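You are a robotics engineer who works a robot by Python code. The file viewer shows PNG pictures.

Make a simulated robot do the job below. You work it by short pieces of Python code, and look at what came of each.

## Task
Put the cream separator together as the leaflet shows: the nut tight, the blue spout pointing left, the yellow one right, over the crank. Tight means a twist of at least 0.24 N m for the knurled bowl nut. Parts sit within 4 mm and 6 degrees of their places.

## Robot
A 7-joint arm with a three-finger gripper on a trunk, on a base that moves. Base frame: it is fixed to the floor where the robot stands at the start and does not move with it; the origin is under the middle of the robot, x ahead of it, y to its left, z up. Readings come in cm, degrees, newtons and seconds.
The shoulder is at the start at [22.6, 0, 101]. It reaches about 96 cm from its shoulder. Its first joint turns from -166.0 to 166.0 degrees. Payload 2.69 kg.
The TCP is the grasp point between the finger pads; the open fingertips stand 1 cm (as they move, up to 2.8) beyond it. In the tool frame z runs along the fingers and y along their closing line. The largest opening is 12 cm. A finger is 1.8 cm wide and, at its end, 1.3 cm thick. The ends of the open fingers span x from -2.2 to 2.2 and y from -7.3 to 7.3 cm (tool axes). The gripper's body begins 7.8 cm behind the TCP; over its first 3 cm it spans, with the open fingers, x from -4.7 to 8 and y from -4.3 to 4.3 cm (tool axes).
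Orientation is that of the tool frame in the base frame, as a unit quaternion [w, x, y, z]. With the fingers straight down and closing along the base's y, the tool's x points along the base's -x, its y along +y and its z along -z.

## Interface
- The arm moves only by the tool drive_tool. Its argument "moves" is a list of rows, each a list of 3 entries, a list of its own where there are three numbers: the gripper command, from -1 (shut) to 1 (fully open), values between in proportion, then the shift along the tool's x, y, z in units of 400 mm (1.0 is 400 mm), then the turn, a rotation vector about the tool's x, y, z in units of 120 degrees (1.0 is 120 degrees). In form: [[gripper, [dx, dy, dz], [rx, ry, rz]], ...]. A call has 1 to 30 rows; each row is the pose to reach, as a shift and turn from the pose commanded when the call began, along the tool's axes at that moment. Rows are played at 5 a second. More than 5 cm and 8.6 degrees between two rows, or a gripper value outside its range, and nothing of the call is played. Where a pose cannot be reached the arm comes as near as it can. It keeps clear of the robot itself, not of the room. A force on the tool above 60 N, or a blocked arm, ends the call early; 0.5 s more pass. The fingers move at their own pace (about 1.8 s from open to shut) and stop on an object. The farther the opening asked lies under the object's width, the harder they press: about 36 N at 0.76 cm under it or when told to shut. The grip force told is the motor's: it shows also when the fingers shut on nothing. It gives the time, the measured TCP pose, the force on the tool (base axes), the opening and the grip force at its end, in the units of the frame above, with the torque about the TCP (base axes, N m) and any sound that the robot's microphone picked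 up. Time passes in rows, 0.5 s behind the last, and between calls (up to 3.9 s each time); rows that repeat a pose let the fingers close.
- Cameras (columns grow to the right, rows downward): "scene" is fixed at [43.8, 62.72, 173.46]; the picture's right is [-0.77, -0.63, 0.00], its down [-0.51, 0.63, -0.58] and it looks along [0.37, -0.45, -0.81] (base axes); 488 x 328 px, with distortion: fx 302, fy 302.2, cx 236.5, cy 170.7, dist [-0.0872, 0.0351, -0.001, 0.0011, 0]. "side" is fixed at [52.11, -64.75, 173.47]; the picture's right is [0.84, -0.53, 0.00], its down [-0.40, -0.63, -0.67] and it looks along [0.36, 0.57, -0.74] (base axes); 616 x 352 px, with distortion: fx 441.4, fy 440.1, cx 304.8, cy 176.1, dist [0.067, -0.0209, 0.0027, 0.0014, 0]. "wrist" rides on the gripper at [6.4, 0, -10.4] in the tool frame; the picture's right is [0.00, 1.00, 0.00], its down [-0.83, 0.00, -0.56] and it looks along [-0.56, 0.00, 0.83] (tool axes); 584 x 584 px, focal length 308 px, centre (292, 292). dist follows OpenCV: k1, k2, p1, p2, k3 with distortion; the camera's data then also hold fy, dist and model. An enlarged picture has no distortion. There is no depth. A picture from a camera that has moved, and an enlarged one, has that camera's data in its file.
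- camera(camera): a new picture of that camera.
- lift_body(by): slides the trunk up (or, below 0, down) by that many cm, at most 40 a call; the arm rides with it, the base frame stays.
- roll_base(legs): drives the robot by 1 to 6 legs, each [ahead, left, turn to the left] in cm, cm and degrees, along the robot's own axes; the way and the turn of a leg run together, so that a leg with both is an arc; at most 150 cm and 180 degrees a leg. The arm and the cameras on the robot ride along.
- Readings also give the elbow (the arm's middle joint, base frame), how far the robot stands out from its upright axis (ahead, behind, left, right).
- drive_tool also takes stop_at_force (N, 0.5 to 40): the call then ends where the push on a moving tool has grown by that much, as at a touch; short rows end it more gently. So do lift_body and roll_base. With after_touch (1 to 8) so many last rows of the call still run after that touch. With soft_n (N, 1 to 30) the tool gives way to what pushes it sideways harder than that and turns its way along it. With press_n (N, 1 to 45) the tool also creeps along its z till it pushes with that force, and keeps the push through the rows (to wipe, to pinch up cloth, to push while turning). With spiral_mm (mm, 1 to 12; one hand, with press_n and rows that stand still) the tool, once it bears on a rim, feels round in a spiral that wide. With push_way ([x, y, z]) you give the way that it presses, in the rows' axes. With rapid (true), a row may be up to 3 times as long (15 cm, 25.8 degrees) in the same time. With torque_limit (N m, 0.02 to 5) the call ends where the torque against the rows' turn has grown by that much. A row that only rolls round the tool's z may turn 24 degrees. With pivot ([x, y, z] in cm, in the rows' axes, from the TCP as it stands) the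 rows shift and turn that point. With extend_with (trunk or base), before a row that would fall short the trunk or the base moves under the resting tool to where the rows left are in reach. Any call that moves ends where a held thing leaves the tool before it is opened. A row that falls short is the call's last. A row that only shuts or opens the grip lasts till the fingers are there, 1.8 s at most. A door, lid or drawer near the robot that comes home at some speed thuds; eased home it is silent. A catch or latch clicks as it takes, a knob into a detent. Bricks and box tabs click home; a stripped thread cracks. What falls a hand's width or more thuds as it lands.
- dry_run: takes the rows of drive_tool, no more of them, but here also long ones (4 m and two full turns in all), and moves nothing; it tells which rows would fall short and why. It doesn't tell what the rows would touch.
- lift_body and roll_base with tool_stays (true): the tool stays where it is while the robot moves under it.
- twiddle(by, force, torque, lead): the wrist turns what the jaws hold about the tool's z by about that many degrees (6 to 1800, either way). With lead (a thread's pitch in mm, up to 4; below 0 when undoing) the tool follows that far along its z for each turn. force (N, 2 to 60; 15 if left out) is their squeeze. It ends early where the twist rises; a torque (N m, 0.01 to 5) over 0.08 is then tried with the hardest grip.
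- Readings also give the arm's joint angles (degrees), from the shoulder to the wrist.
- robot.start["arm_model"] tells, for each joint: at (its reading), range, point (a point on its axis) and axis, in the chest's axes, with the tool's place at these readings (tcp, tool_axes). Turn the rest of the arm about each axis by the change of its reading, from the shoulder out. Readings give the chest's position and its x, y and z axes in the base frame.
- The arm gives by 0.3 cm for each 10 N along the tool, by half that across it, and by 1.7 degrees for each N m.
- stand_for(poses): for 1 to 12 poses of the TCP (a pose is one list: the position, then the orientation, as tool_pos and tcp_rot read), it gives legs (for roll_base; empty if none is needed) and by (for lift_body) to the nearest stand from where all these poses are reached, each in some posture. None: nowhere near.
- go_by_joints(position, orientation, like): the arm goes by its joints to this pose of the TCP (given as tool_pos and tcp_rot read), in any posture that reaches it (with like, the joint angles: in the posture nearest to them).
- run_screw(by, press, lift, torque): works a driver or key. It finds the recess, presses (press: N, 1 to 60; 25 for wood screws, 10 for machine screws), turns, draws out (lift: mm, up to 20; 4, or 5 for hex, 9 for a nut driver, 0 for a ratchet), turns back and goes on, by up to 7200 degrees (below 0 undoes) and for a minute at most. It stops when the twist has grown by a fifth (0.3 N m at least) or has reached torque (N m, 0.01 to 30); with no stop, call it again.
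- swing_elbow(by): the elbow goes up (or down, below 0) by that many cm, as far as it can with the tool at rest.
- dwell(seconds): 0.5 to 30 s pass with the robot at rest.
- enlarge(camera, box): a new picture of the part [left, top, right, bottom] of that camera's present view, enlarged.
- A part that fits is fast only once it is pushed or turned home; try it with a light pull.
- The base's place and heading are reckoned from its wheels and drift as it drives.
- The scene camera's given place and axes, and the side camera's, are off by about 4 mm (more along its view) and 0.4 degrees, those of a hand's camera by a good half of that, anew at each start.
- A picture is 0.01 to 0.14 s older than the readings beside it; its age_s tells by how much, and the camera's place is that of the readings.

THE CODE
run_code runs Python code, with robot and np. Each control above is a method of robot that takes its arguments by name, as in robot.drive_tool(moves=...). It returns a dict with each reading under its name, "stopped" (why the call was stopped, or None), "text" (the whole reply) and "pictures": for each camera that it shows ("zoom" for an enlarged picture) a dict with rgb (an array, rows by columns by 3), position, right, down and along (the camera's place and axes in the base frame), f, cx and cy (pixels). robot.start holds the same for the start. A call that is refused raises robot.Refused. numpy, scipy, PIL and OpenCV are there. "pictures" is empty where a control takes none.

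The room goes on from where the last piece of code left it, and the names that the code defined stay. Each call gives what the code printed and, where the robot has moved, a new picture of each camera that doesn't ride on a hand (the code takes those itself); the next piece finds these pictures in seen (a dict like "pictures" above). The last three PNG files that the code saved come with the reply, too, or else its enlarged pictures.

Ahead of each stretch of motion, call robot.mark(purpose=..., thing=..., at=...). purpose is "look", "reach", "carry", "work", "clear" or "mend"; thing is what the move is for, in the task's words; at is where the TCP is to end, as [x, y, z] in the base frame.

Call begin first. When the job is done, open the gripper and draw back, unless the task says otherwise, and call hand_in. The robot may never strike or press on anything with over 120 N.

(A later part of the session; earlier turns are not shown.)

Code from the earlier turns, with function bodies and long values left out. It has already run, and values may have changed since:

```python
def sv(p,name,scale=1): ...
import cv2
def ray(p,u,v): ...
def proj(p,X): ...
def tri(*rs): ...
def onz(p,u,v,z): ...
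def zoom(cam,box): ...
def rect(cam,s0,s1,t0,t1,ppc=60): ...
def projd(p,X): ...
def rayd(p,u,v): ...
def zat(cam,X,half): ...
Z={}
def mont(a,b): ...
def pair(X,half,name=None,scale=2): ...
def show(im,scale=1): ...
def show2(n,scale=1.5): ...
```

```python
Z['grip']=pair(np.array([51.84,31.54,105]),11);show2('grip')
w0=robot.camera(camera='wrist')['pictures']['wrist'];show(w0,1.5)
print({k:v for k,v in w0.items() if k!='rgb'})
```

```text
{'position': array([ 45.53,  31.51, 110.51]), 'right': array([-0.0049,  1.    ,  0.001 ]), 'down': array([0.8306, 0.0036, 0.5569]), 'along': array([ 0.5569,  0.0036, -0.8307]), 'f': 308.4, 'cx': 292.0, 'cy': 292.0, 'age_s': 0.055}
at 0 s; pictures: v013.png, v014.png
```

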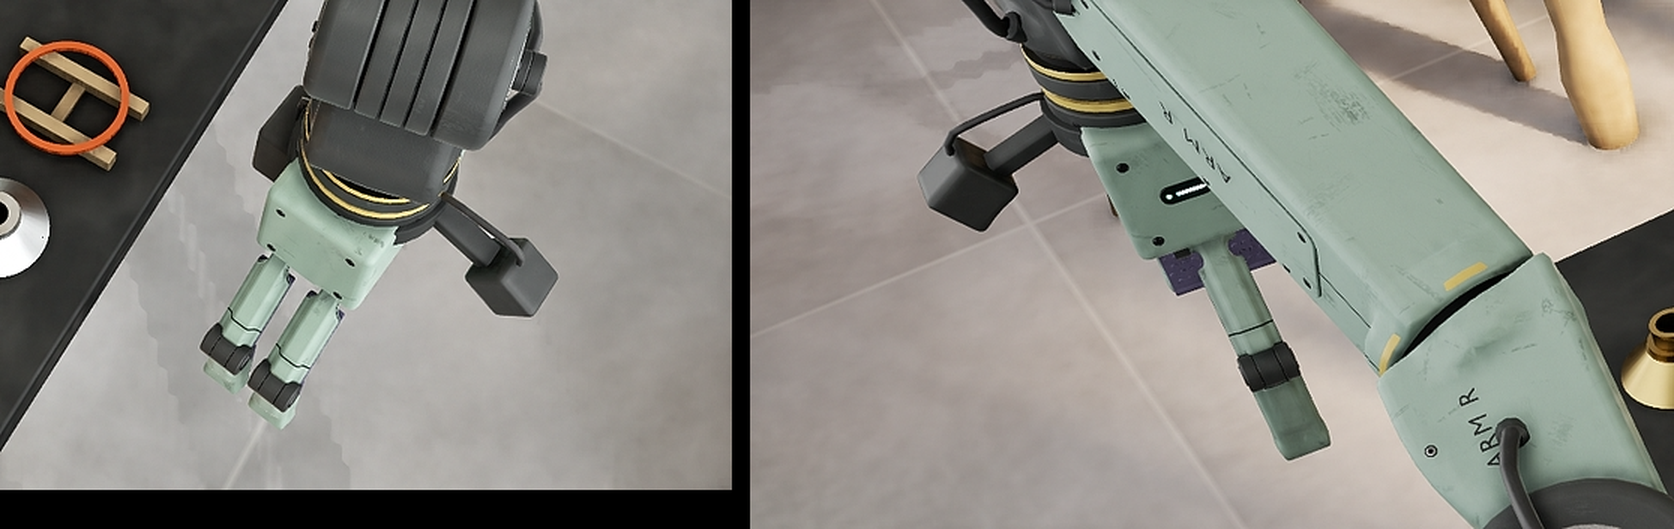

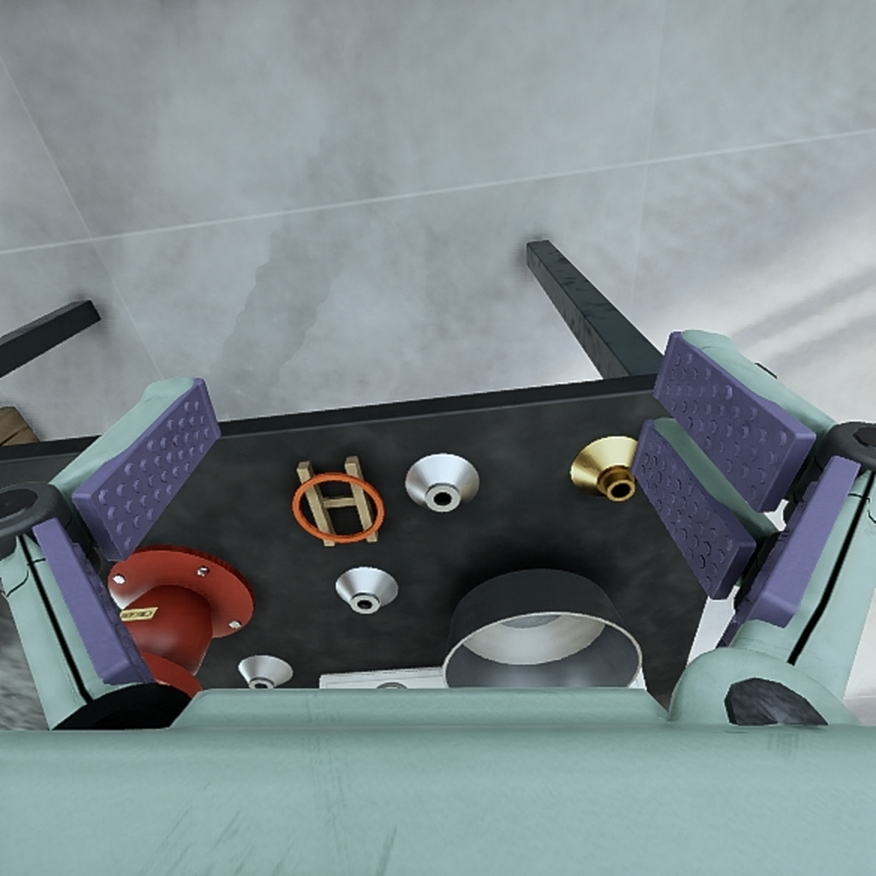

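```python
from scipy.optimize import least_squares
from scipy.ndimage import map_coordinates, gaussian_filter
from scipy.spatial.transform import Rotation as Rot
def d2p(n,u,v,s=1.5):
    u=(u+.5)/s-.5;v=(v+.5)/s-.5
    return (Z[n][0],u,v) if u<495 else (Z[n][1],u-500,v)
def T2(n,a,b):
    X,e=tri(ray(*d2p(n,*a)),ray(*d2p(n,*b)));return X.round(2),round(e[0],2)
def rad(n,X,wa,wb):
    out=[]
    for p,w in zip(Z[n],(wa,wb)):
        t=np.linspace(0,6.283,200);uv=proj(p,X+np.c_[np.cos(t),np.sin(t),0*t]);out.append(round(w/1.5/np.ptp(uv[:,0]),2))
    return out
for lab,n,a,b,wa,wb in [('spindle top','basetop',(366,67),(1204,84),36,38),('shaft top','basetop',(367,112),(1206,136),57,62),('hub','basetop',(366,215),(1211,251),90,97),
 ('cone foot','basetop',(365,257),(1212,295),207,223),('bowl rim','basetop',(365,249),(1212,283),321,347),('red rim','basetop',(365,258),(1212,293),427,461),
 ('ring top','ring',(365,248),(1205,269),296,324),('disc top','d1',(368,220),(1194,227),128,142),('disc foot','d1',(371,258),(1211,299),279,311),
 ('brass top','brass',(361,227),(1186,206),97,111),('brass foot','brass',(374,268),(1219,314),272,313),
 ('hood top','hood',(362,160),(1240,222),159,180),('hood sh','hood',(369,278),(1200,322),337,380),
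 ('nut top','nut',(364,233),(1212,275),163,182),('float knob','float',(363,181),(1217,220),60,67),('float rim','float',(376,241),(1206,285),285,310),
 ('white top','white',(365,196),(1219,238),323,351),('white flange','white',(369,290),(1203,328),433,472),
 ('blue top','blue',(370,226),(1210,268),253,276),('yellow top','yellow',(362,223),(1216,260),272,304),('tank top','tank',(368,235),(1211,253),367,404),('tank floor','tank',(398,293),(1233,373),171,190)]:
    X,e=T2(n,a,b);print(lab,X,e,rad(n,X,wa,wb))
for lab,n,a,b in [('bolt A','base',(429,324),(1161,381)),('bolt B','base',(346,432),(1058,276)),('blue tip','blue',(279,457),(989,123)),('yel tip','yellow',(345,97),(1529,397)),('crank end','base',(459,161),(1373,470)),('rest','ring',(545,288),(1097,427)),('rest','ring',(465,407),(1009,332)),('rest','ring',(271,106),(1421,250))]:
    print(lab,T2(n,a,b))
```

```text
spindle top [90.32  3.66 96.17] 0.15 [np.float64(0.49), np.float64(0.48)]
shaft top [90.3   3.6  94.37] 0.17 [np.float64(0.79), np.float64(0.79)]
hub [90.3   3.56 90.12] 0.19 [np.float64(1.28), np.float64(1.28)]
cone foot [90.29  3.59 88.37] 0.18 [np.float64(2.98), np.float64(2.97)]
bowl rim [90.3   3.63 88.77] 0.15 [np.float64(4.61), np.float64(4.61)]
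red rim [90.29  3.63 88.39] 0.15 [np.float64(6.15), np.float64(6.14)]
ring top [76.27 23.03 77.79] 0.09 [np.float64(4.24), np.float64(4.25)]
disc top [74.2  32.88 78.61] 0.06 [np.float64(1.57), np.float64(1.58)]
disc foot [74.18 32.88 76.31] 0.09 [np.float64(3.49), np.float64(3.5)]
brass top [72.26 48.38 79.73] 0.01 [np.float64(1.21), np.float64(1.22)]
brass foot [72.27 48.42 76.43] 0.01 [np.float64(3.49), np.float64(3.51)]
hood top [125.98 -24.3   82.18] 0.29 [np.float64(1.97), np.float64(1.96)]
hood sh [125.99 -24.32  78.57] 0.3 [np.float64(4.26), np.float64(4.24)]
nut top [126.22  -5.39  77.82] 0.22 [np.float64(1.72), np.float64(1.7)]
float knob [124.54   3.94  79.07] 0.2 [np.float64(0.73), np.float64(0.75)]
float rim [124.56   3.92  77.01] 0.2 [np.float64(3.52), np.float64(3.49)]
white top [110.54  -9.48  80.63] 0.22 [np.float64(4.6), np.float64(4.58)]
white flange [110.57  -9.5   76.88] 0.24 [np.float64(6.31), np.float64(6.3)]
blue top [ 84.29 -27.95  80.72] 0.28 [np.float64(6.21), np.float64(6.16)]
yellow top [105.21 -34.28  81.12] 0.33 [np.float64(6.18), np.float64(6.15)]
tank top [90.99 43.01 84.94] 0.01 [np.float64(9.82), np.float64(9.84)]
tank floor [90.98 42.76 77.38] 0.04 [np.float64(4.87), np.float64(4.81)]
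bolt A (array([86.25, -1.63, 77.71]), np.float64(0.2))
bolt B (array([85.09,  7.67, 77.8 ]), np.float64(0.21))
blue tip (array([ 80.55, -14.88,  77.85]), np.float64(0.18))
yel tip (array([113.57, -44.81,  77.86]), np.float64(0.37))
crank end (array([ 92.39, -12.79,  78.29]), np.float64(0.21))
rest (array([71.8 , 20.34, 76.79]), np.float64(0.07))
rest (array([71.22, 24.71, 76.73]), np.float64(0.11))
rest (array([81.54, 20.97, 77.38]), np.float64(0.1))
at 0 s; pictures: none, as the robot has not moved
```

```python
R0=np.diag([-1.,1,-1])
def Ry(psi): return Rot.from_euler('z',psi,degrees=True).as_matrix()@R0
def quat(R):
    q=Rot.from_matrix(R).as_quat();return [float(q[3]),*map(float,q[:3])]
def Rq(q): return Rot.from_quat([q[1],q[2],q[3],q[0]]).as_matrix()
st=robot.start
print('legs',onz(w0,538/1.5,245/1.5,0),onz(w0,92/1.5,310/1.5,0))
for uv in [(0,460),(330,425),(650,391)]: print('edge',onz(w0,uv[0]/1.5,uv[1]/1.5,76.2))
def totool(p,r):
    R=Rq(r['tcp_rot']);t=np.array(r['tool_pos'])
    q=dict(p);q['position']=R.T@(p['position']-t)
    for k in ['right','down','along']: q[k]=R.T@p[k]
    return q
wt=totool(w0,st);print({k:v for k,v in wt.items() if k!='rgb'})
for lab,uv,x in [('thumb tip near',(204,379),.9),('thumb tip far',(220,434),-.9),('thumb base near',(89,503),.9),('thumb base far',(123,558),-.9),('f1 tip near',(673,333),2.2),('f1 tip far',(653,393),.4),('f1 base near',(797,436),2.2),('f2 tip near',(645,421),-.4),('f2 tip far',(631,471),-2.2)]:
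    o,d=ray(wt,uv[0]/1.5,uv[1]/1.5);print(lab,(o+d*(x-o[0])/d[0]).round(2),(o+d*(6*np.sign(d[1])-o[1])/d[1]).round(2))
poses=[[76.3,23,79.5,7],[74.2,32.9,81,7],[106.4,9.7,81,0],[72.3,48.4,81,20],[126,-24.3,84,0],[126.2,-5.4,79.3,0],[124.5,3.9,80.5,0],[90.3,-28,82,90],[90.3,3.6,91,0],[90.3,3.6,106,0],[90.3,-6,112,0],[91,33,85,0]]
r=robot.stand_for(poses=[[*p[:3],*quat(Ry(p[3]))] for p in poses]);print(r['text'])
print(robot.dry_run(moves=[[1,[0,0,0.05],[0,0,0]]]))
show(zoom('scene',[250,110,488,328]),2)
```

```text
legs [67.29337332 54.2049044   0.        ] [ 82.61638075 -52.06627345   0.        ]
edge [71.14185891 -8.67579675 76.2       ]
edge [67.20020784 22.19010193 76.2       ]
edge [63.72396434 49.3653522  76.2       ]
{'position': array([ 6.31000000e+00, -8.89996110e-03, -1.05500389e+01]), 'right': array([0.0049, 1.    , 0.001 ]), 'down': array([-0.8306    ,  0.00471379, -0.55689169]), 'along': array([-0.5569    ,  0.00193859,  0.83070554]), 'f': 308.4, 'cx': 292.0, 'cy': 292.0, 'age_s': 0.055}
thumb tip near [ 0.9  -6.03  0.2 ] [ 0.93 -6.    0.15]
thumb tip far [-0.9  -6.14  0.36] [-0.74 -6.    0.11]
thumb base near [ 0.9  -6.01 -4.55] [ 0.91 -6.   -4.56]
thumb base far [-0.9  -6.31 -4.18] [-0.55 -6.   -4.49]
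f1 tip near [2.2  5.71 0.21] [1.99 6.   0.76]
f1 tip far [0.4  5.81 0.49] [0.2  6.   0.86]
f1 base near [ 2.2   5.81 -4.31] [ 2.07  6.   -4.11]
f2 tip near [-0.4   5.74  0.35] [-0.7   6.    0.84]
f2 tip far [-2.2   5.8   0.42] [-2.49  6.    0.79]
legs: [[45.0, -7.5, 0.0]]
by: 0.0
{'stopped': None, 'text': 'every row is in reach', 'every row is in reach': '', 'pictures': {}}
at 0 s; pictures: scene, side, v015.png
```

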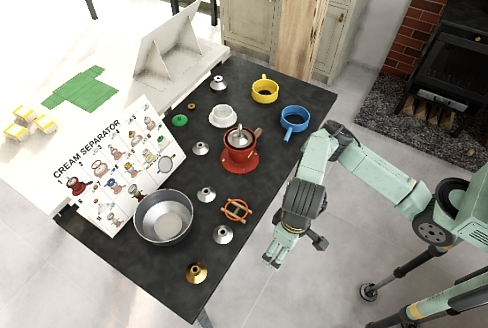

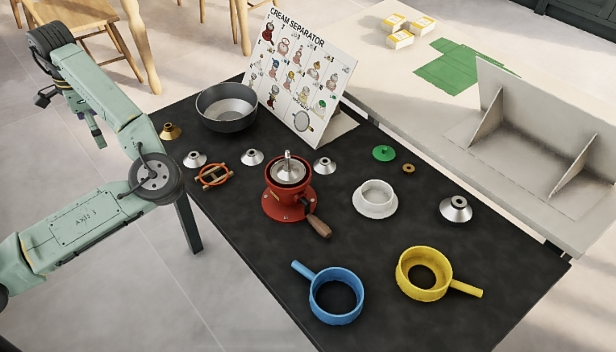

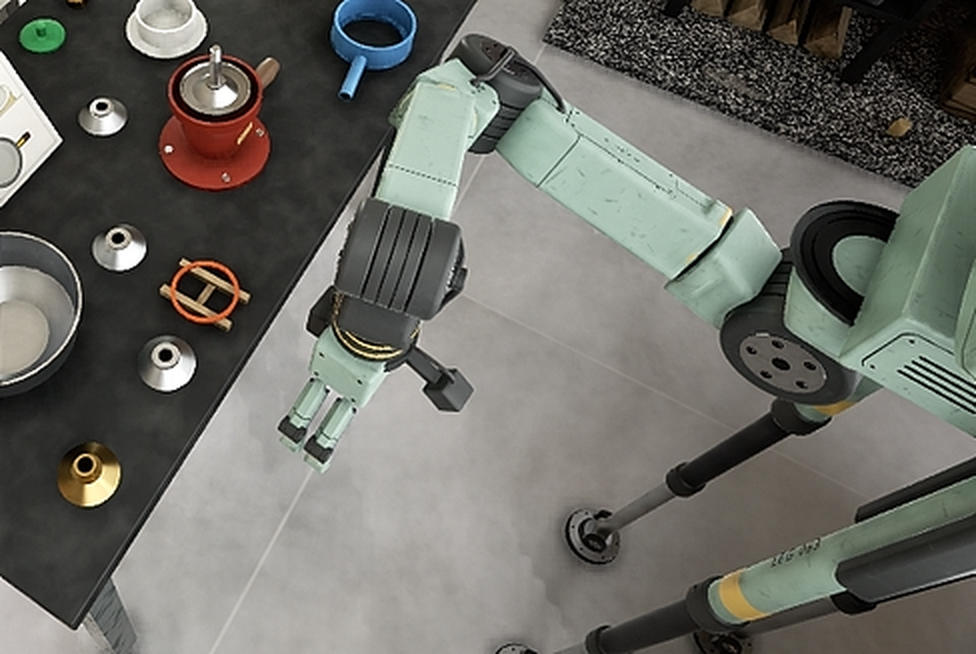

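```python
AM=st['arm_model'];q_at=np.array(AM['at']);QR=np.array(AM['range']);PT=np.array(AM['point']);AX=np.array(AM['axis']);AX/=np.linalg.norm(AX,axis=1)[:,None]
def rodr(a,t):
    K=np.array([[0,-a[2],a[1]],[a[2],0,-a[0]],[-a[1],a[0],0]]);return np.eye(3)+np.sin(t)*K+(1-np.cos(t))*K@K
def fk(q):
    R=np.eye(3);t=np.zeros(3);pts=[]
    for i in range(7):
        pts.append(R@PT[i]+t)
        Ri=rodr(AX[i],np.radians(q[i]-q_at[i]));t=R@(PT[i]-Ri@PT[i])+t;R=R@Ri
    return R@np.array(AM['tcp'])+t,R@np.array(AM['tool_axes']).T,np.array(pts)
def ik(p,R,q0,chest):
    mid=QR.mean(1);hw=(QR[:,1]-QR[:,0])/2
    def f(q):
        a,b,_=fk(q);return np.r_[(a+chest-p),Rot.from_matrix(b@R.T).as_rotvec()*50,0.05*((q-mid)/hw)**4,0.0003*(q-q0)]
    s=least_squares(f,np.clip(q0,QR[:,0]+.1,QR[:,1]-.1),bounds=(QR[:,0],QR[:,1]),max_nfev=80)
    return s.x,np.linalg.norm(s.fun[:6])
np.set_printoptions(suppress=True,precision=2,linewidth=170)
for sx,sy in [(38,-14),(40,-10)]:
    chest=np.array([12.6+sx,sy,101.1]);print(sx,sy)
    q=q_at.copy()
    for p in poses:
        q,e=ik(np.array(p[:3]),Ry(p[3]),q,chest);print(p,q.round(0),round(e,2),(fk(q)[2][3]+chest).round(0))
```

```text
38 -14
[76.3, 23, 79.5, 7] [ -5.  95. -90. 124. -85.  87. -58.] 0.0 [ 96.  -7. 105.]
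[74.2, 32.9, 81, 7] [-21.  98. -91. 106. -83.  87. -61.] 0.0 [ 93.   2. 106.]
[106.4, 9.7, 81, 0] [  23.   97.  -91.  100.  -83.   88. -103.] 0.0 [ 95. -25. 106.]
[72.3, 48.4, 81, 20] [-45.  97. -94.  68. -82.  89. -87.] 0.0 [ 83.  14. 105.]
[126, -24.3, 84, 0] [  38.   97.  -92.   57.  -83.   92. -160.] 0.0 [ 91. -33. 106.]
[126.2, -5.4, 79.3, 0] [  22.   94.  -94.   59.  -84.   88. -143.] 0.0 [ 95. -24. 103.]
[124.5, 3.9, 80.5, 0] [  13.   95.  -94.   58.  -83.   89. -136.] 0.0 [ 96. -19. 104.]
[90.3, -28, 82, 90] [  60.   81.  -68.  147.  -75.  115. -172.] 19.77 [ 82. -43.  97.]
[90.3, 3.6, 91, 0] [ 37. 104. -73. 130. -68.  94. -85.] 0.0 [ 90. -32. 111.]
[90.3, 3.6, 106, 0] [ 36. 114. -57. 115. -53. 106. -88.] 0.0 [ 88. -30. 117.]
[90.3, -6, 112, 0] [  54.  118.  -48.  112.  -46.  112. -102.] 0.0 [ 81. -37. 120.]
[91, 33, 85, 0] [-12. 100. -90.  89. -80.  91. -79.] 0.0 [ 94.  -3. 107.]
40 -10
[76.3, 23, 79.5, 7] [ -1.  96. -89. 132. -85.  87. -54.] 0.0 [ 98.  -6. 105.]
[74.2, 32.9, 81, 7] [-17.  98. -90. 115. -83.  87. -55.] 0.0 [ 96.   4. 106.]
[106.4, 9.7, 81, 0] [  30.   97.  -90.  108.  -83.   87. -102.] 0.0 [ 95. -25. 106.]
[72.3, 48.4, 81, 20] [-40.  97. -93.  81. -83.  88. -79.] 0.0 [ 88.  16. 105.]
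[126, -24.3, 84, 0] [  44.   97.  -91.   62.  -83.   92. -162.] 0.0 [ 91. -32. 106.]
[126.2, -5.4, 79.3, 0] [  30.   95.  -94.   67.  -84.   88. -142.] 0.0 [ 96. -25. 104.]
[124.5, 3.9, 80.5, 0] [  21.   96.  -94.   68.  -83.   89. -133.] 0.0 [ 97. -20. 105.]
[90.3, -28, 82, 90] [  62.   83.  -66.  147.  -72.  115. -172.] 22.69 [ 82. -40.  98.]
[90.3, 3.6, 91, 0] [ 45. 104. -70. 136. -66.  94. -86.] 0.0 [ 89. -32. 111.]
[90.3, 3.6, 106, 0] [ 44. 113. -53. 120. -50. 106. -90.] 0.0 [ 88. -30. 117.]
[90.3, -6, 112, 0] [  63.  117.  -45.  116.  -43.  112. -107.] 0.0 [ 79. -36. 120.]
[91, 33, 85, 0] [ -6. 100. -88.  99. -79.  90. -74.] 0.0 [ 97.  -3. 108.]
at 0 s; pictures: none, as the robot has not moved
```

```python
# part models: circles (dz from the reference face, radius, visible half)
M={'base':[(0,.49,'all'),(-7.4,4.61,'all'),(-7.78,6.15,'far'),(-7.78,5.72,'all'),(-7.8,2.98,'near'),(-6.05,1.28,'near')],
'ring':[(0,4.25,'far'),(0,3.75,'near'),(-.4,4.25,'near'),(-.4,3.75,'far')],
'disc':[(0,.86,'all'),(0,1.57,'all'),(-2.3,3.5,'near')],
'brass':[(0,.86,'all'),(0,1.21,'all'),(-3.3,3.5,'near')],
'hood':[(0,.86,'all'),(0,1.965,'all'),(-3.6,4.25,'near')],
'nut':[(0,.63,'all'),(0,1.7,'far')],
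'float':[(0,.74,'all'),(-2.06,3.5,'all')],
'white':[(0,4.59,'all'),(0,4.2,'all'),(-3.75,6.3,'near')],
'blue':[(0,6.16,'all'),(0,5.75,'all')],'yellow':[(0,6.16,'all'),(0,5.75,'all')],
'tank':[(0,9.83,'all'),(0,9.55,'all')]}
kind=lambda n:'disc' if n in('d1','d2','d3') else n
P={'base':[90.3,3.62,96.17],'ring':[76.27,23.03,77.79],'d1':[74.2,32.88,78.61],'d2':[89.3,24.8,78.6],'d3':[106.4,9.7,78.6],'brass':[72.26,48.38,79.73],'hood':[125.98,-24.3,82.18],'nut':[126.22,-5.39,77.82],'float':[124.54,3.94,79.07],'white':[110.54,-9.48,80.63],'blue':[84.29,-27.95,80.72],'yellow':[105.21,-34.28,81.12],'tank':[90.99,43.01,84.94]}
P={k:np.array(v) for k,v in P.items()}
def cpts(p,c,circ,N=72):
    dz,r,mode=circ;t=np.linspace(0,2*np.pi,N,endpoint=False);e=np.c_[np.cos(t),np.sin(t),0*t]
    X=c+[0,0,dz]+r*e;v=p['position']-X;v[:,2]=0;s=(e*v).sum(1)/np.linalg.norm(v,axis=1)
    k=np.ones(N,bool) if mode=='all' else (s>0.05 if mode=='near' else s<-0.05)
    uv=proj(p,X);tg=proj(p,X+.01*np.c_[-e[:,1],e[:,0],0*t])-uv;n=np.c_[tg[:,1],-tg[:,0]];n/=np.linalg.norm(n,axis=1)[:,None]
    k&=((X-p['position'])@p['along'])>1
    return uv[k],n[k]
def grads(p):
    if '_g' not in p:
        im=np.sqrt(p['rgb'].astype(np.float32)+8)*16
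        p['_g']=(gaussian_filter(im,(1,1,0),order=(0,1,0)),gaussian_filter(im,(1,1,0),order=(1,0,0)))
    return p['_g']
def estr(p,uv,n):
    gx,gy=grads(p);u=np.ascontiguousarray(uv[...,0],np.float32);v=np.ascontiguousarray(uv[...,1],np.float32)
    a=cv2.remap(gx,u,v,cv2.INTER_LINEAR);b=cv2.remap(gy,u,v,cv2.INTER_LINEAR)
    return np.linalg.norm(a*n[...,0,None]+b*n[...,1,None],axis=-1)
def edges(p,c,circs,search=25,win=2.5,thr=3):
    L=[cpts(p,c,ci) for ci in circs];uv=np.vstack([l[0] for l in L]);n=np.vstack([l[1] for l in L])
    sh=np.zeros(2)
    for rng,stp in ([(search,max(1.,search/40)),(1.5,.5)] if search else []):
        g=np.arange(-rng,rng+.01,stp);S=np.stack(np.meshgrid(g,g),-1).reshape(-1,2)+sh
        sc=np.sqrt(np.minimum(estr(p,uv[None]+S[:,None],n[None]),40)).sum(1);sh=S[sc.argmax()]
    out=[];o=np.arange(-win,win+.01,.25)
    for uv,n in L:
        if not len(uv): out.append(np.zeros((0,2)));continue
        E=estr(p,uv[:,None]+sh+o[None,:,None]*n[:,None],n[:,None]);E=gaussian_filter(E,(0,1.5),mode='nearest');i=E.argmax(1);ok=(i>0)&(i<len(o)-1)&(E.max(1)>thr)
        q=uv+sh+o[i][:,None]*n;H,W=p['rgb'].shape[:2];ok&=(q[:,0]>3)&(q[:,0]<W-4)&(q[:,1]>3)&(q[:,1]<H-4)
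        out.append(q[ok])
    return out
def cres(p,uv,c,dz,r):
    d=p['along']+np.outer((uv[:,0]-p['cx'])/p['f'],p['right'])+np.outer((uv[:,1]-p['cy'])/p['f'],p['down'])
    X=p['position']+d*((c[2]+dz-p['position'][2])/d[:,2])[:,None]
    return np.linalg.norm(X[:,:2]-c[:2],axis=1)-r
def draw(p,E=None,c=None,circs=None,s=2):
    im=cv2.resize(p['rgb'],None,fx=s,fy=s,interpolation=cv2.INTER_CUBIC)
    if c is not None:
        for ci in circs:
            for u in cpts(p,c,ci)[0]: cv2.circle(im,(int(round((u[0]+.5)*s-.5)),int(round((u[1]+.5)*s-.5))),1,(255,0,255),-1)
    for e in (E or []):
        for u in e: cv2.circle(im,(int(round((u[0]+.5)*s-.5)),int(round((u[1]+.5)*s-.5))),1,(0,255,0),-1)
    return im
OBS=[]
for n in P:
    h={'tank':12,'blue':7,'yellow':7,'base':7,'white':7}.get(n,5)
    a,b=pair(P[n]-[0,0,{'base':6,'hood':3}.get(n,1)],h)
    for cam,p in (('scene',a),('side',b)):
        OBS.append(dict(n=n,cam=cam,p=p,E=edges(p,P[n],M[kind(n)],30)))
def corr(p,x):
    A=np.c_[p['right'],p['down'],p['along']];B=A@Rot.from_rotvec(np.radians(x[3:6])).as_matrix()
    q=dict(p);q['position']=p['position']+A@x[:3];q['right'],q['down'],q['along']=B.T;return q
CC={'scene':np.zeros(6),'side':np.zeros(6),'wrist':np.zeros(6)}
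def bundle(verbose=True):
    names=sorted({o['n'] for o in OBS});ks=sorted({kind(n) for n in names});ids=sorted({o['id'] for o in OBS if 'id' in o})
    x0=np.r_[CC['scene'],CC['side'],CC['wrist'],np.concatenate([P[n] for n in names]),np.concatenate([[c[0],c[1]] for k in ks for c in M[k]]),np.zeros(6*len(ids))]
    def un(x):
        cc={'scene':x[:6],'side':x[6:12],'wrist':x[12:18]};i=18;pp={};mm={};nn={}
        for n in names: pp[n]=x[i:i+3];i+=3
        for k in ks:
            mm[k]=[]
            for c in M[k]: mm[k].append((x[i] if c[0]!=0 else 0,x[i+1],c[2]));i+=2
        for j in ids: nn[j]=x[i:i+6];i+=6
        return cc,pp,mm,nn
    def per(x):
        cc,pp,mm,nn=un(x);R=[]
        for o in OBS:
            p=corr(o['p'],cc[o['cam']]+(nn[o['id']] if 'id' in o else 0))
            R.append(np.concatenate([cres(p,e,pp[o['n']],c[0],c[1]) for e,c in zip(o['E'],mm[kind(o['n'])])]))
        return R
    nb=len(x0)-6*len(ids)
    def f(x):
        r=np.concatenate(per(x));r=np.sign(r)*np.sqrt(np.log1p((r/.03)**2))*.03/.06
        return np.r_[r,x[:12]/np.tile([.3,.3,.5,.3,.3,.3],2),x[12:18]/[.15,.15,.3,.17,.17,.17],(x[18:nb]-x0[18:nb])/5,x[nb:]/np.tile(NS,len(ids))]
    s=least_squares(f,x0,max_nfev=12);cc,pp,mm,nn=un(s.x);CC.update(cc);P.update(pp);M.update(mm)
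    if verbose:
        print(CC)
        for n in names: print(n,P[n],[(round(float(c[0]),2),round(float(c[1]),3)) for c in M[kind(n)]])
        print([(o['n'],o['cam'][:2],round(float(np.median(abs(r))),3)) for o,r in zip(OBS,per(s.x))])
        for j in ids: print(j,nn[j])
NS=np.array([.05,.05,.05,.06,.06,.06])
bundle(False)
for o in OBS: o['E']=edges(corr(o['p'],CC[o['cam']]),P[o['n']],M[kind(o['n'])],2,2)
bundle()
ims=[cv2.resize(draw(o['p'],o['E']),(420,260),interpolation=cv2.INTER_AREA) for o in OBS]+[np.zeros((260,420,3),np.uint8)]*2
show(np.vstack([np.hstack(ims[i:i+4]) for i in range(0,16,4)]));show(np.vstack([np.hstack(ims[i:i+4]) for i in range(16,28,4)]))
```

```text
{'scene': array([ 0.08,  0.05,  0.29, -0.11,  0.19,  0.09]), 'side': array([ 0.01, -0.14, -0.08, -0.24,  0.02, -0.11]), 'wrist': array([-0., -0., -0.,  0.,  0., -0.])}
base [90.05  3.38 95.91] [(0.0, 0.497), (-7.29, 4.605), (-7.6, 6.149), (-7.6, 5.679), (-7.78, 3.005), (-6.02, 1.288)]
blue [ 84.03 -28.12  80.62] [(0.0, 6.149), (0.0, 5.683)]
brass [72.09 48.17 79.26] [(0.0, 0.854), (0.0, 1.204), (-3.28, 3.493)]
d1 [73.98 32.66 78.17] [(0.0, 0.854), (0.0, 1.555), (-2.17, 3.502)]
d2 [89.29 24.24 78.18] [(0.0, 0.854), (0.0, 1.555), (-2.17, 3.502)]
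d3 [106.14   9.32  78.2 ] [(0.0, 0.854), (0.0, 1.555), (-2.17, 3.502)]
float [124.29   3.64  78.7 ] [(0.0, 0.761), (-2.01, 3.501)]
hood [125.62 -24.57  81.94] [(0.0, 0.849), (0.0, 1.959), (-3.61, 4.246)]
nut [125.89  -5.7   77.52] [(0.0, 0.622), (0.0, 1.706)]
ring [76.04 22.79 77.47] [(0.0, 4.26), (0.0, 3.731), (-0.42, 4.243), (-0.41, 3.739)]
tank [90.8  42.43 85.1 ] [(0.0, 9.785), (0.0, 9.475)]
white [110.24  -9.76  80.43] [(0.0, 4.597), (0.0, 4.181), (-3.81, 6.283)]
yellow [104.92 -34.46  81.03] [(0.0, 6.147), (0.0, 5.68)]
[('base', 'sc', 0.006), ('base', 'si', 0.006), ('ring', 'sc', 0.005), ('ring', 'si', 0.005), ('d1', 'sc', 0.004), ('d1', 'si', 0.004), ('d2', 'sc', 0.004), ('d2', 'si', 0.004), ('d3', 'sc', 0.009), ('d3', 'si', 0.007), ('brass', 'sc', 0.003), ('brass', 'si', 0.001), ('hood', 'sc', 0.008), ('hood', 'si', 0.006), ('nut', 'sc', 0.005), ('nut', 'si', 0.004), ('float', 'sc', 0.007), ('float', 'si', 0.004), ('white', 'sc', 0.011), ('white', 'si', 0.008), ('blue', 'sc', 0.006), ('blue', 'si', 0.006), ('yellow', 'sc', 0.008), ('yellow', 'si', 0.006), ('tank', 'sc', 0.012), ('tank', 'si', 0.011)]
at 0 s; pictures: v016.png, v017.png
```

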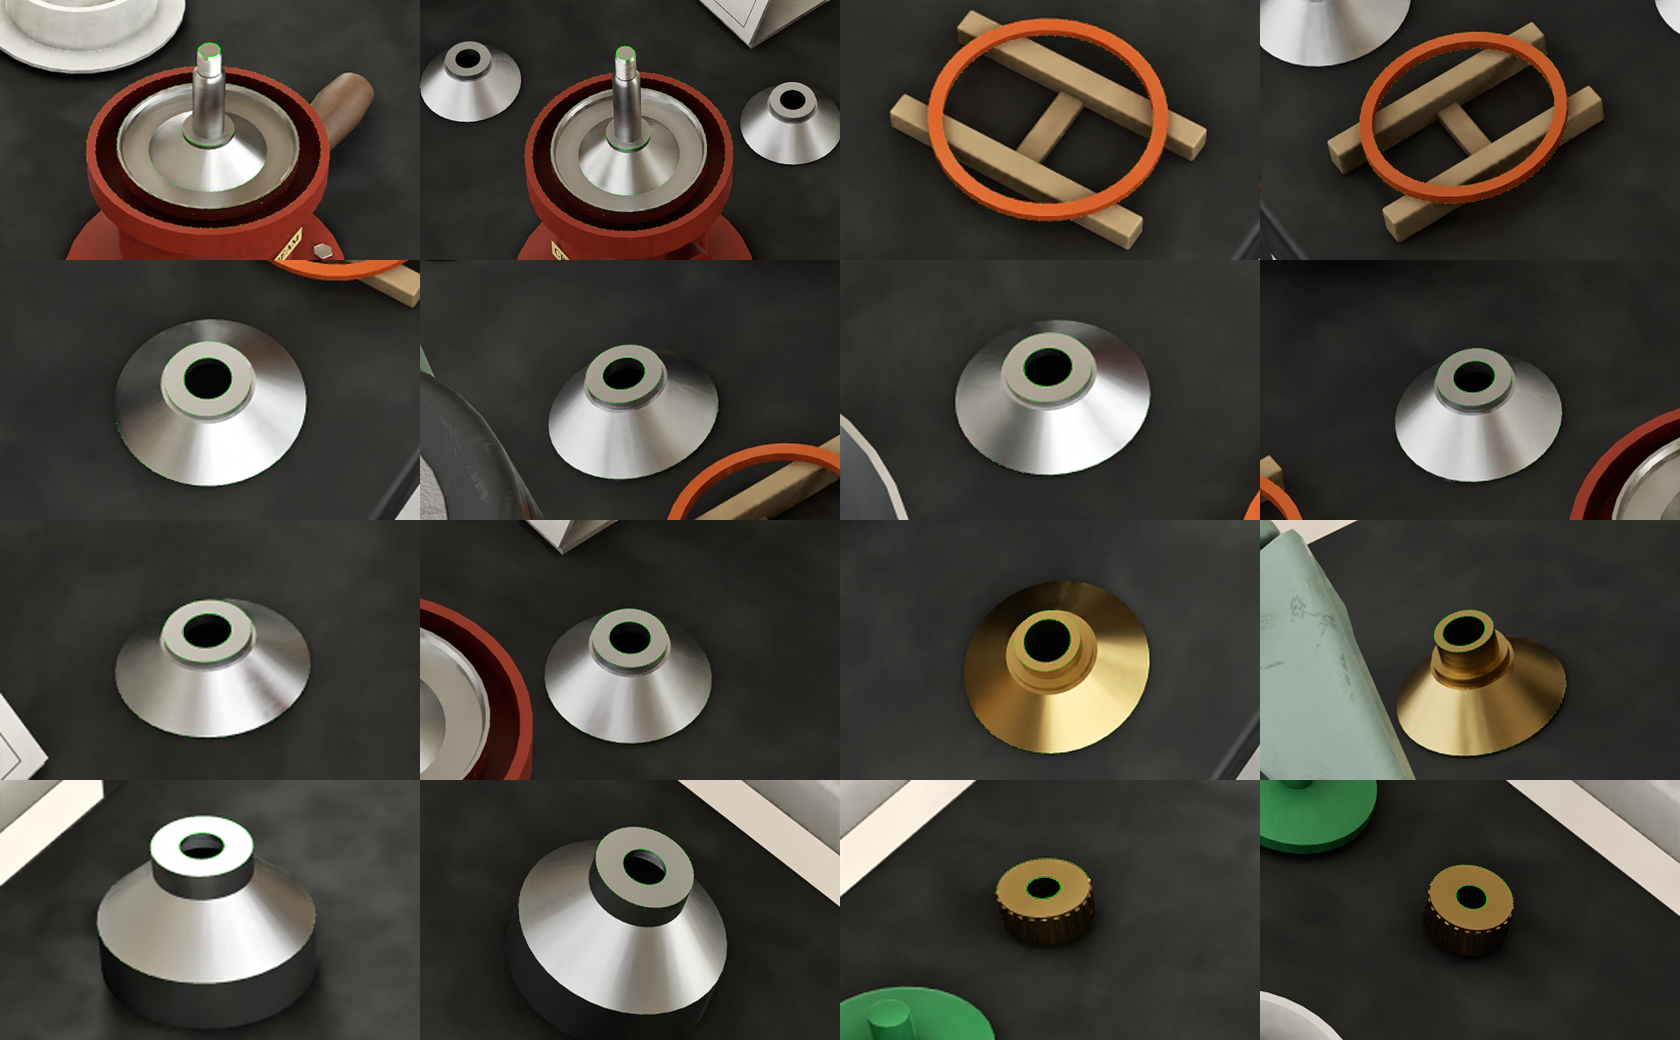

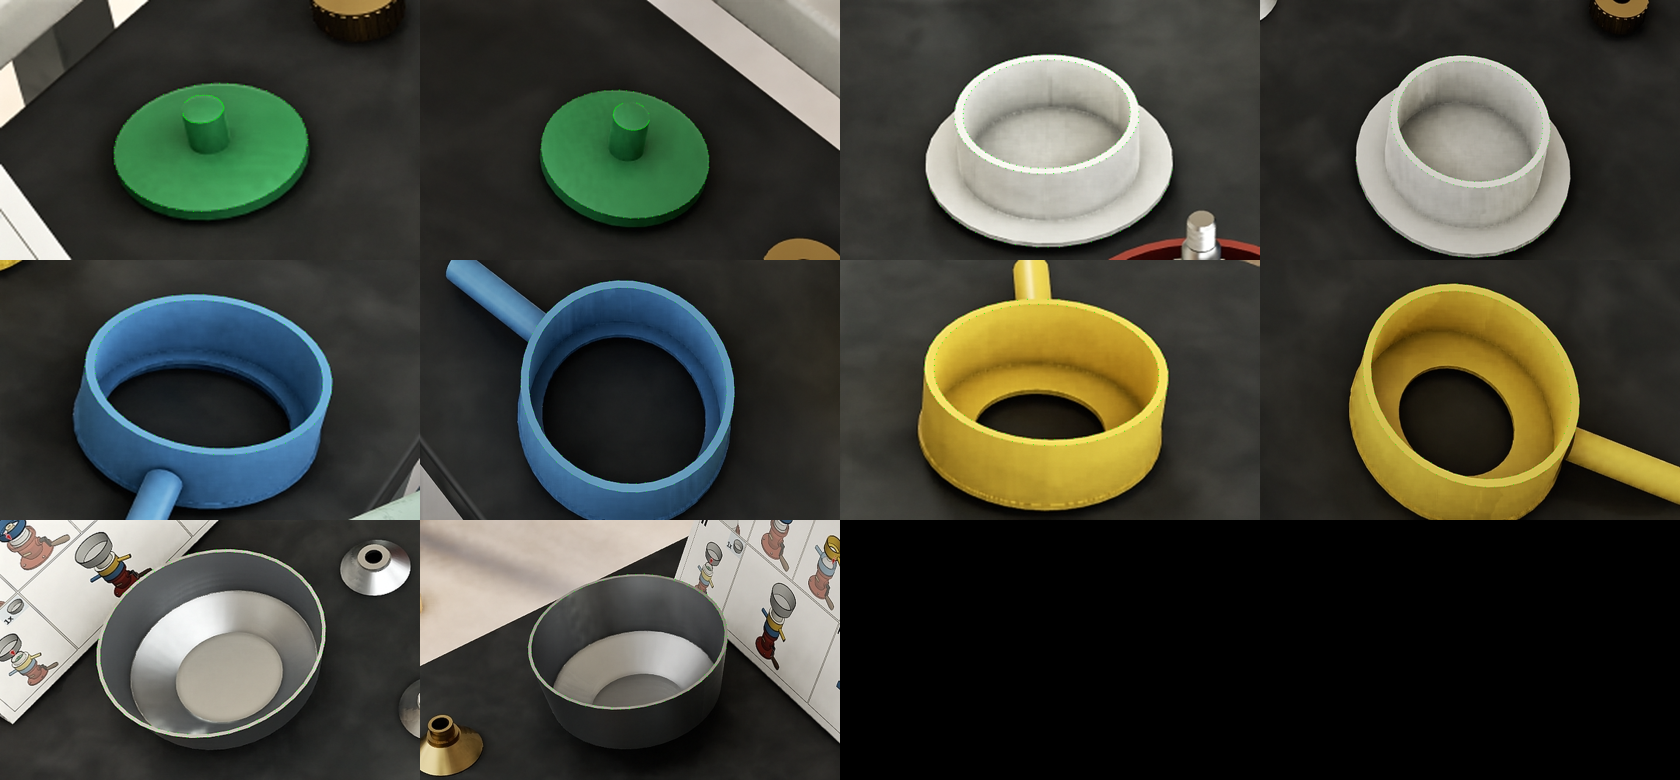

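```python
robot.mark(purpose='reach',thing='rubber ring',at=[89.8,19.5,100])
r=robot.roll_base(legs=[[38,-12,0]]);print(r['text']);last=r
w=robot.camera(camera='wrist');print(w.keys());w=w['pictures']['wrist'];show(w,1.5)
print({k:v for k,v in totool(w,r).items() if k!='rgb'})
```

```text
time: 2.3
tool_pos: [88.53, 19.66, 100.0]
tcp_rot: [-0.001, 0.001, 1.0, 0.002]
wrist_force: [1.0, -0.2, -0.2]
ft_torque: [0.04, 0.02, 0.01]
opening: 12.01
finger_force: 0.1
joint angles: [5.0, 97.3, -60.8, 106.8, -73.2, 115.2, -72.6]
elbow: [95.2, -12.08, 107.26]
trunk travel left (down, up): [-58.7, 2.6]
robot x, y, heading: [36.53, -11.73, -0.1]
stands out: [64.7, 30.6, 39.8, 30.6]
chest position: [49.43, -12.0, 100.98]
chest axes: [[1.0, -0.0017, -0.001], [0.0017, 1.0, 0.0002], [0.001, -0.0002, 1.0]]
dict_keys(['stopped', 'text', 'taken', 'pictures'])
{'position': array([  6.31,  -0.19, -10.4 ]), 'right': array([0.01, 1.  , 0.  ]), 'down': array([-0.83,  0.01, -0.56]), 'along': array([-0.56,  0.  ,  0.83]), 'f': 308.4, 'cx': 292.0, 'cy': 292.0, 'age_s': 0.05}
at 2 s; pictures: scene, side, v018.png
```

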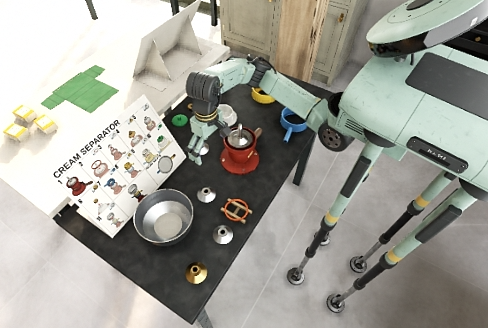

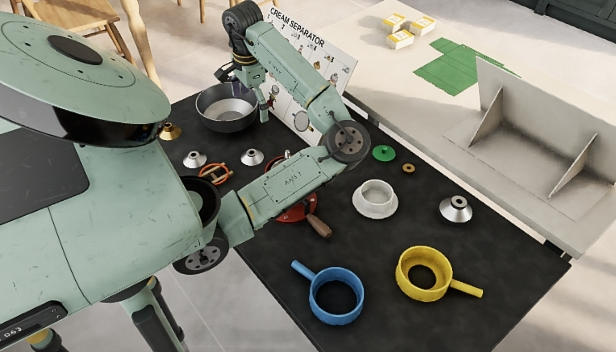

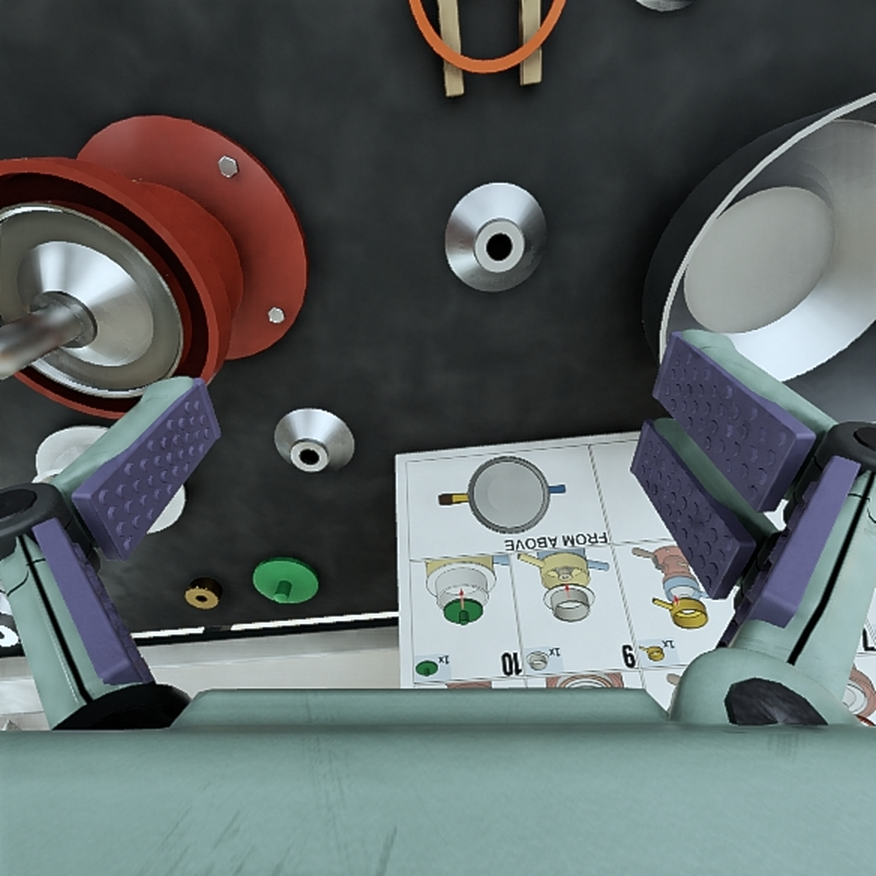

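```python
for i in range(2):
    ww=robot.camera(camera='wrist');print(ww['text'],{k:np.round(v,4).tolist() for k,v in ww['pictures']['wrist'].items() if k!='rgb'})
ODO=np.zeros(3)
def odo(p,x):
    R=Rot.from_euler('z',x[2],degrees=True).as_matrix();c=np.array([37,-12,0.]);q=dict(p)
    q['position']=R@(p['position']-c)+c+[x[0],x[1],0]
    for k in('right','down','along'): q[k]=R@p[k]
    return q
def cal(p,cam):
    q=corr(p,CC[cam]);return q if cam=='wrist' else odo(q,ODO)
def wzoom(w,c,circs,m=10):
    uv=np.vstack([cpts(cal(w,'wrist'),c,(ci[0],ci[1],'all'))[0] for ci in circs]);lo=np.clip(uv.min(0)-m,0,584);hi=np.clip(uv.max(0)+m,0,584)
    h=min(max((hi-lo).max()/2,49),292);c=np.clip((lo+hi)/2,h,584-h)
    if h>250: return w
    return zoom('wrist',[c[0]-h,c[1]-h,c[0]+h,c[1]+h])
for n,uv in [('d2',(499,246)),('d3',(310,456)),('nut',(201,599))]: print(n,onz(w,uv[0]/1.5,uv[1]/1.5,P[n][2])-P[n])
WID=[0];WLOG={}
def look(names,search=30,vis=True,add=True):
    w=robot.camera(camera='wrist')['pictures']['wrist'];WID[0]+=1;ims=[];WLOG[WID[0]]=(w,{k:v for k,v in last.items() if k!='pictures'})
    for n in names:
        p=wzoom(w,P[n],M[kind(n)]);E=edges(cal(p,'wrist'),P[n],M[kind(n)],search,3)
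        if add: OBS.append(dict(n=n,cam='wrist',p=p,E=E,id=WID[0]))
        ims.append(cv2.resize(draw(p,E,s=1),(420,420),interpolation=cv2.INTER_AREA))
    if vis:
        ims=[cv2.resize(w['rgb'],(420,420),interpolation=cv2.INTER_AREA)]+ims
        if len(ims)>4:
            while len(ims)%4: ims.append(ims[0]*0)
        show(np.vstack([np.hstack(ims[i:i+4]) for i in range(0,len(ims),4)]))
    return w
w=look(['d2','d3','nut','float','base','ring','tank'],40)
```

```text
taken {'position': [82.24, 19.44, 110.41], 'right': [-0.0042, 1.0, 0.0018], 'down': [0.8323, 0.0026, 0.5543], 'along': [0.5543, 0.0038, -0.8323], 'f': 308.4, 'cx': 292.0, 'cy': 292.0, 'age_s': 0.05}
taken {'position': [82.24, 19.44, 110.41], 'right': [-0.0042, 1.0, 0.0018], 'down': [0.8323, 0.0026, 0.5543], 'along': [0.5543, 0.0038, -0.8323], 'f': 308.4, 'cx': 292.0, 'cy': 292.0, 'age_s': 0.05}
d2 [-0.73 -0.71  0.  ]
d3 [-0.56 -0.71  0.  ]
nut [-0.19 -0.93  0.  ]
at 2 s; pictures: v019.png
```

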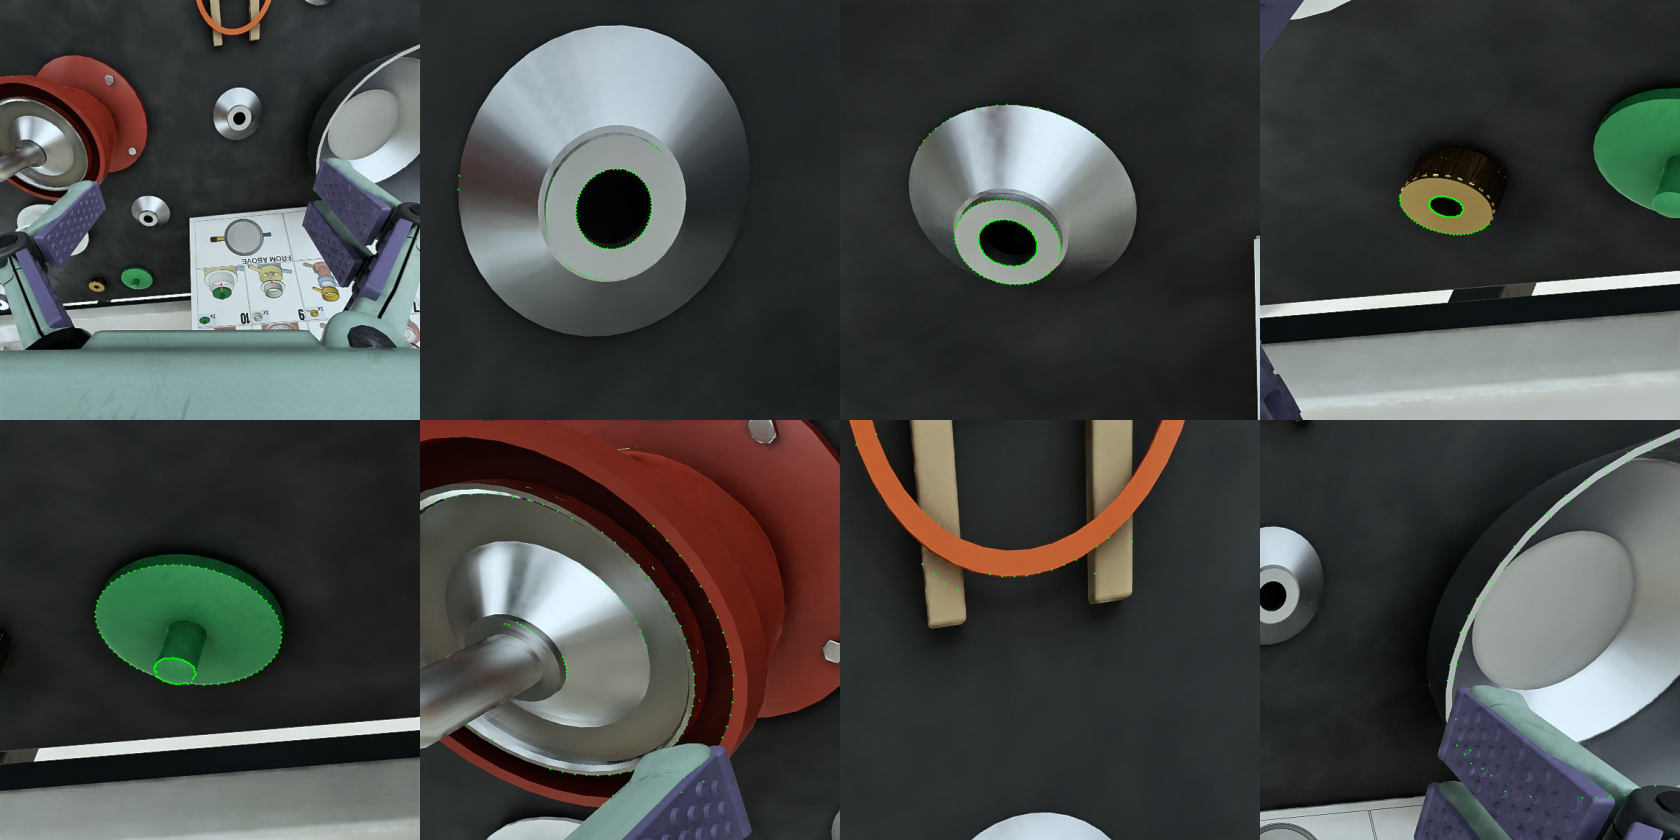

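```python
import time
NS=np.array([.07,.07,.07,.1,.1,.1])
def bundle(verbose=True,nf=10):
    global ODO,NN
    names=sorted({o['n'] for o in OBS});ks=sorted({kind(n) for n in names});ids=sorted({o['id'] for o in OBS if 'id' in o})
    x0=[];ix={}
    def add(k,v): ix[k]=np.arange(len(x0),len(x0)+len(v));x0.extend(v)
    for c in CC: add(c,CC[c])
    add('odo',ODO)
    for n in names: add('P'+n,P[n])
    for k in ks: add('M'+k,[v for c in M[k] for v in c[:2]])
    nb=len(x0)
    for j in ids: add(j,NN.get(j,np.zeros(6)))
    x=np.array(x0,float)
    sg=np.r_[np.tile([.3,.3,.5,.3,.3,.3],2),[.15,.15,.3,.17,.17,.17],[1,1,.5],np.full(nb-21,5.),np.tile(NS,len(ids))]
    def ro(o,x):
        p=corr(o['p'],x[ix[o['cam']]]+(x[ix[o['id']]] if 'id' in o else 0))
        if o['cam']!='wrist': p=odo(p,x[ix['odo']])
        m=x[ix['M'+kind(o['n'])]].reshape(-1,2)
        return np.concatenate([cres(p,e,x[ix['P'+o['n']]],c[0] if c0[0]!=0 else 0,c[1]) for e,c,c0 in zip(o['E'],m,M[kind(o['n'])])])
    for it in range(nf):
        mu=np.zeros(len(x));mu[21:nb]=x[21:nb]
        H=np.diag(1/sg**2);g=(x-mu)/sg**2;sc=max(.03,.5*.5**it)
        for o in OBS:
            I=np.r_[ix[o['cam']],ix['odo'] if o['cam']!='wrist' else ix[o['id']],ix['P'+o['n']],ix['M'+kind(o['n'])]]
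            r=ro(o,x);J=np.zeros((len(r),len(I)))
            for a,i in enumerate(I):
                y=x.copy();y[i]+=1e-4;J[:,a]=(ro(o,y)-r)/1e-4
            wt=1/(1+(r/sc)**2)/.06**2
            H[np.ix_(I,I)]+=J.T@(J*wt[:,None]);g[I]+=J.T@(wt*r)
        x=x-np.linalg.solve(H,g)
    for c in CC: CC[c]=x[ix[c]]
    ODO=x[ix['odo']]
    for n in names: P[n]=x[ix['P'+n]]
    for k in ks: M[k]=[(c[0] if c0[0]!=0 else 0,c[1],c0[2]) for c,c0 in zip(x[ix['M'+k]].reshape(-1,2),M[k])]
    for j in ids: NN[j]=x[ix[j]]
    if verbose:
        sd=np.sqrt(np.diag(np.linalg.inv(H)))
        print(CC,'odo',ODO,'sd wrist',sd[ix['wrist']])
        for n in names: print(n,P[n],sd[ix['P'+n]] if n=='base' else '',[(round(float(c[0]),2),round(float(c[1]),3)) for c in M[kind(n)]] if verbose==2 else '')
        print([(o['n'],o['id'],round(float(np.median(abs(ro(o,x)))),3),len(ro(o,x))) for o in OBS if o.get('id',0)>=max(ids)-1])
        for j in ids[-6:]: print(j,NN[j])
NN={}
def redo(i,search=3):
    for o in OBS:
        if o.get('id')==i: o['E']=edges(corr(o['p'],CC['wrist']+NN.get(i,0)),P[o['n']],M[kind(o['n'])],search,2.5)
hold=[o for o in OBS if o.get('id')==1 and o['n'] in('base','ring','tank')]
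OBS=[o for o in OBS if not any(o is h for h in hold)]
t=time.time();bundle(False);redo(1,5);bundle(False)
OBS+=[h for h in hold if h['n']!='tank'];redo(1,8);bundle(False);redo(1,0);bundle(2);print(time.time()-t)
```

```text
{'scene': array([ 0.19, -0.07,  0.27, -0.11,  0.19,  0.09]), 'side': array([-0.05, -0.24, -0.14, -0.25,  0.01, -0.11]), 'wrist': array([ 0.01, -0.01,  0.15, -0.13,  0.11,  0.09])} odo [-0.38 -0.64  0.1 ] sd wrist [0.15 0.14 0.23 0.09 0.12 0.14]
base [89.54  2.8  96.13] [0.21 0.18 0.22] [(0.0, 0.496), (-7.28, 4.597), (-7.59, 6.139), (-7.59, 5.671), (-7.78, 2.998), (-5.99, 1.298)]
blue [ 83.59 -28.66  80.86]  [(0.0, 6.14), (0.0, 5.675)]
brass [71.52 47.48 79.51]  [(0.0, 0.853), (0.0, 1.202), (-3.27, 3.486)]
d1 [73.44 32.01 78.41]  [(0.0, 0.853), (0.0, 1.553), (-2.16, 3.496)]
d2 [88.74 23.62 78.42]  [(0.0, 0.853), (0.0, 1.553), (-2.16, 3.496)]
d3 [105.59   8.76  78.45]  [(0.0, 0.853), (0.0, 1.553), (-2.16, 3.496)]
float [123.72   3.11  78.94]  [(0.0, 0.757), (-2.0, 3.496)]
hood [125.11 -25.05  82.17]  [(0.0, 0.848), (0.0, 1.956), (-3.6, 4.24)]
nut [125.35  -6.2   77.75]  [(0.0, 0.621), (0.0, 1.705)]
ring [75.51 22.16 77.73]  [(0.0, 4.25), (0.0, 3.727), (-0.44, 4.229), (-0.42, 3.737)]
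tank [90.21 41.79 85.33]  [(0.0, 9.77), (0.0, 9.46)]
white [109.72 -10.28  80.67]  [(0.0, 4.59), (0.0, 4.175), (-3.8, 6.273)]
yellow [104.46 -34.96  81.27]  [(0.0, 6.137), (0.0, 5.671)]
Traceback (most recent call last):
  File "code19", line 51, in <module>
    OBS+=[h for h in hold if h['n']!='tank'];redo(1,8);bundle(False);redo(1,0);bundle(2);print(time.time()-t)
                                                                               ~~~~~~^^^
  File "code19", line 42, in bundle
    print([(o['n'],o['id'],round(float(np.median(abs(ro(o,x)))),3),len(ro(o,x))) for o in OBS if o.get('id',0)>=max(ids)-1])
                   ~^^^^^^
KeyError: 'id'
at 2 s; pictures: none, as the robot has not moved
```

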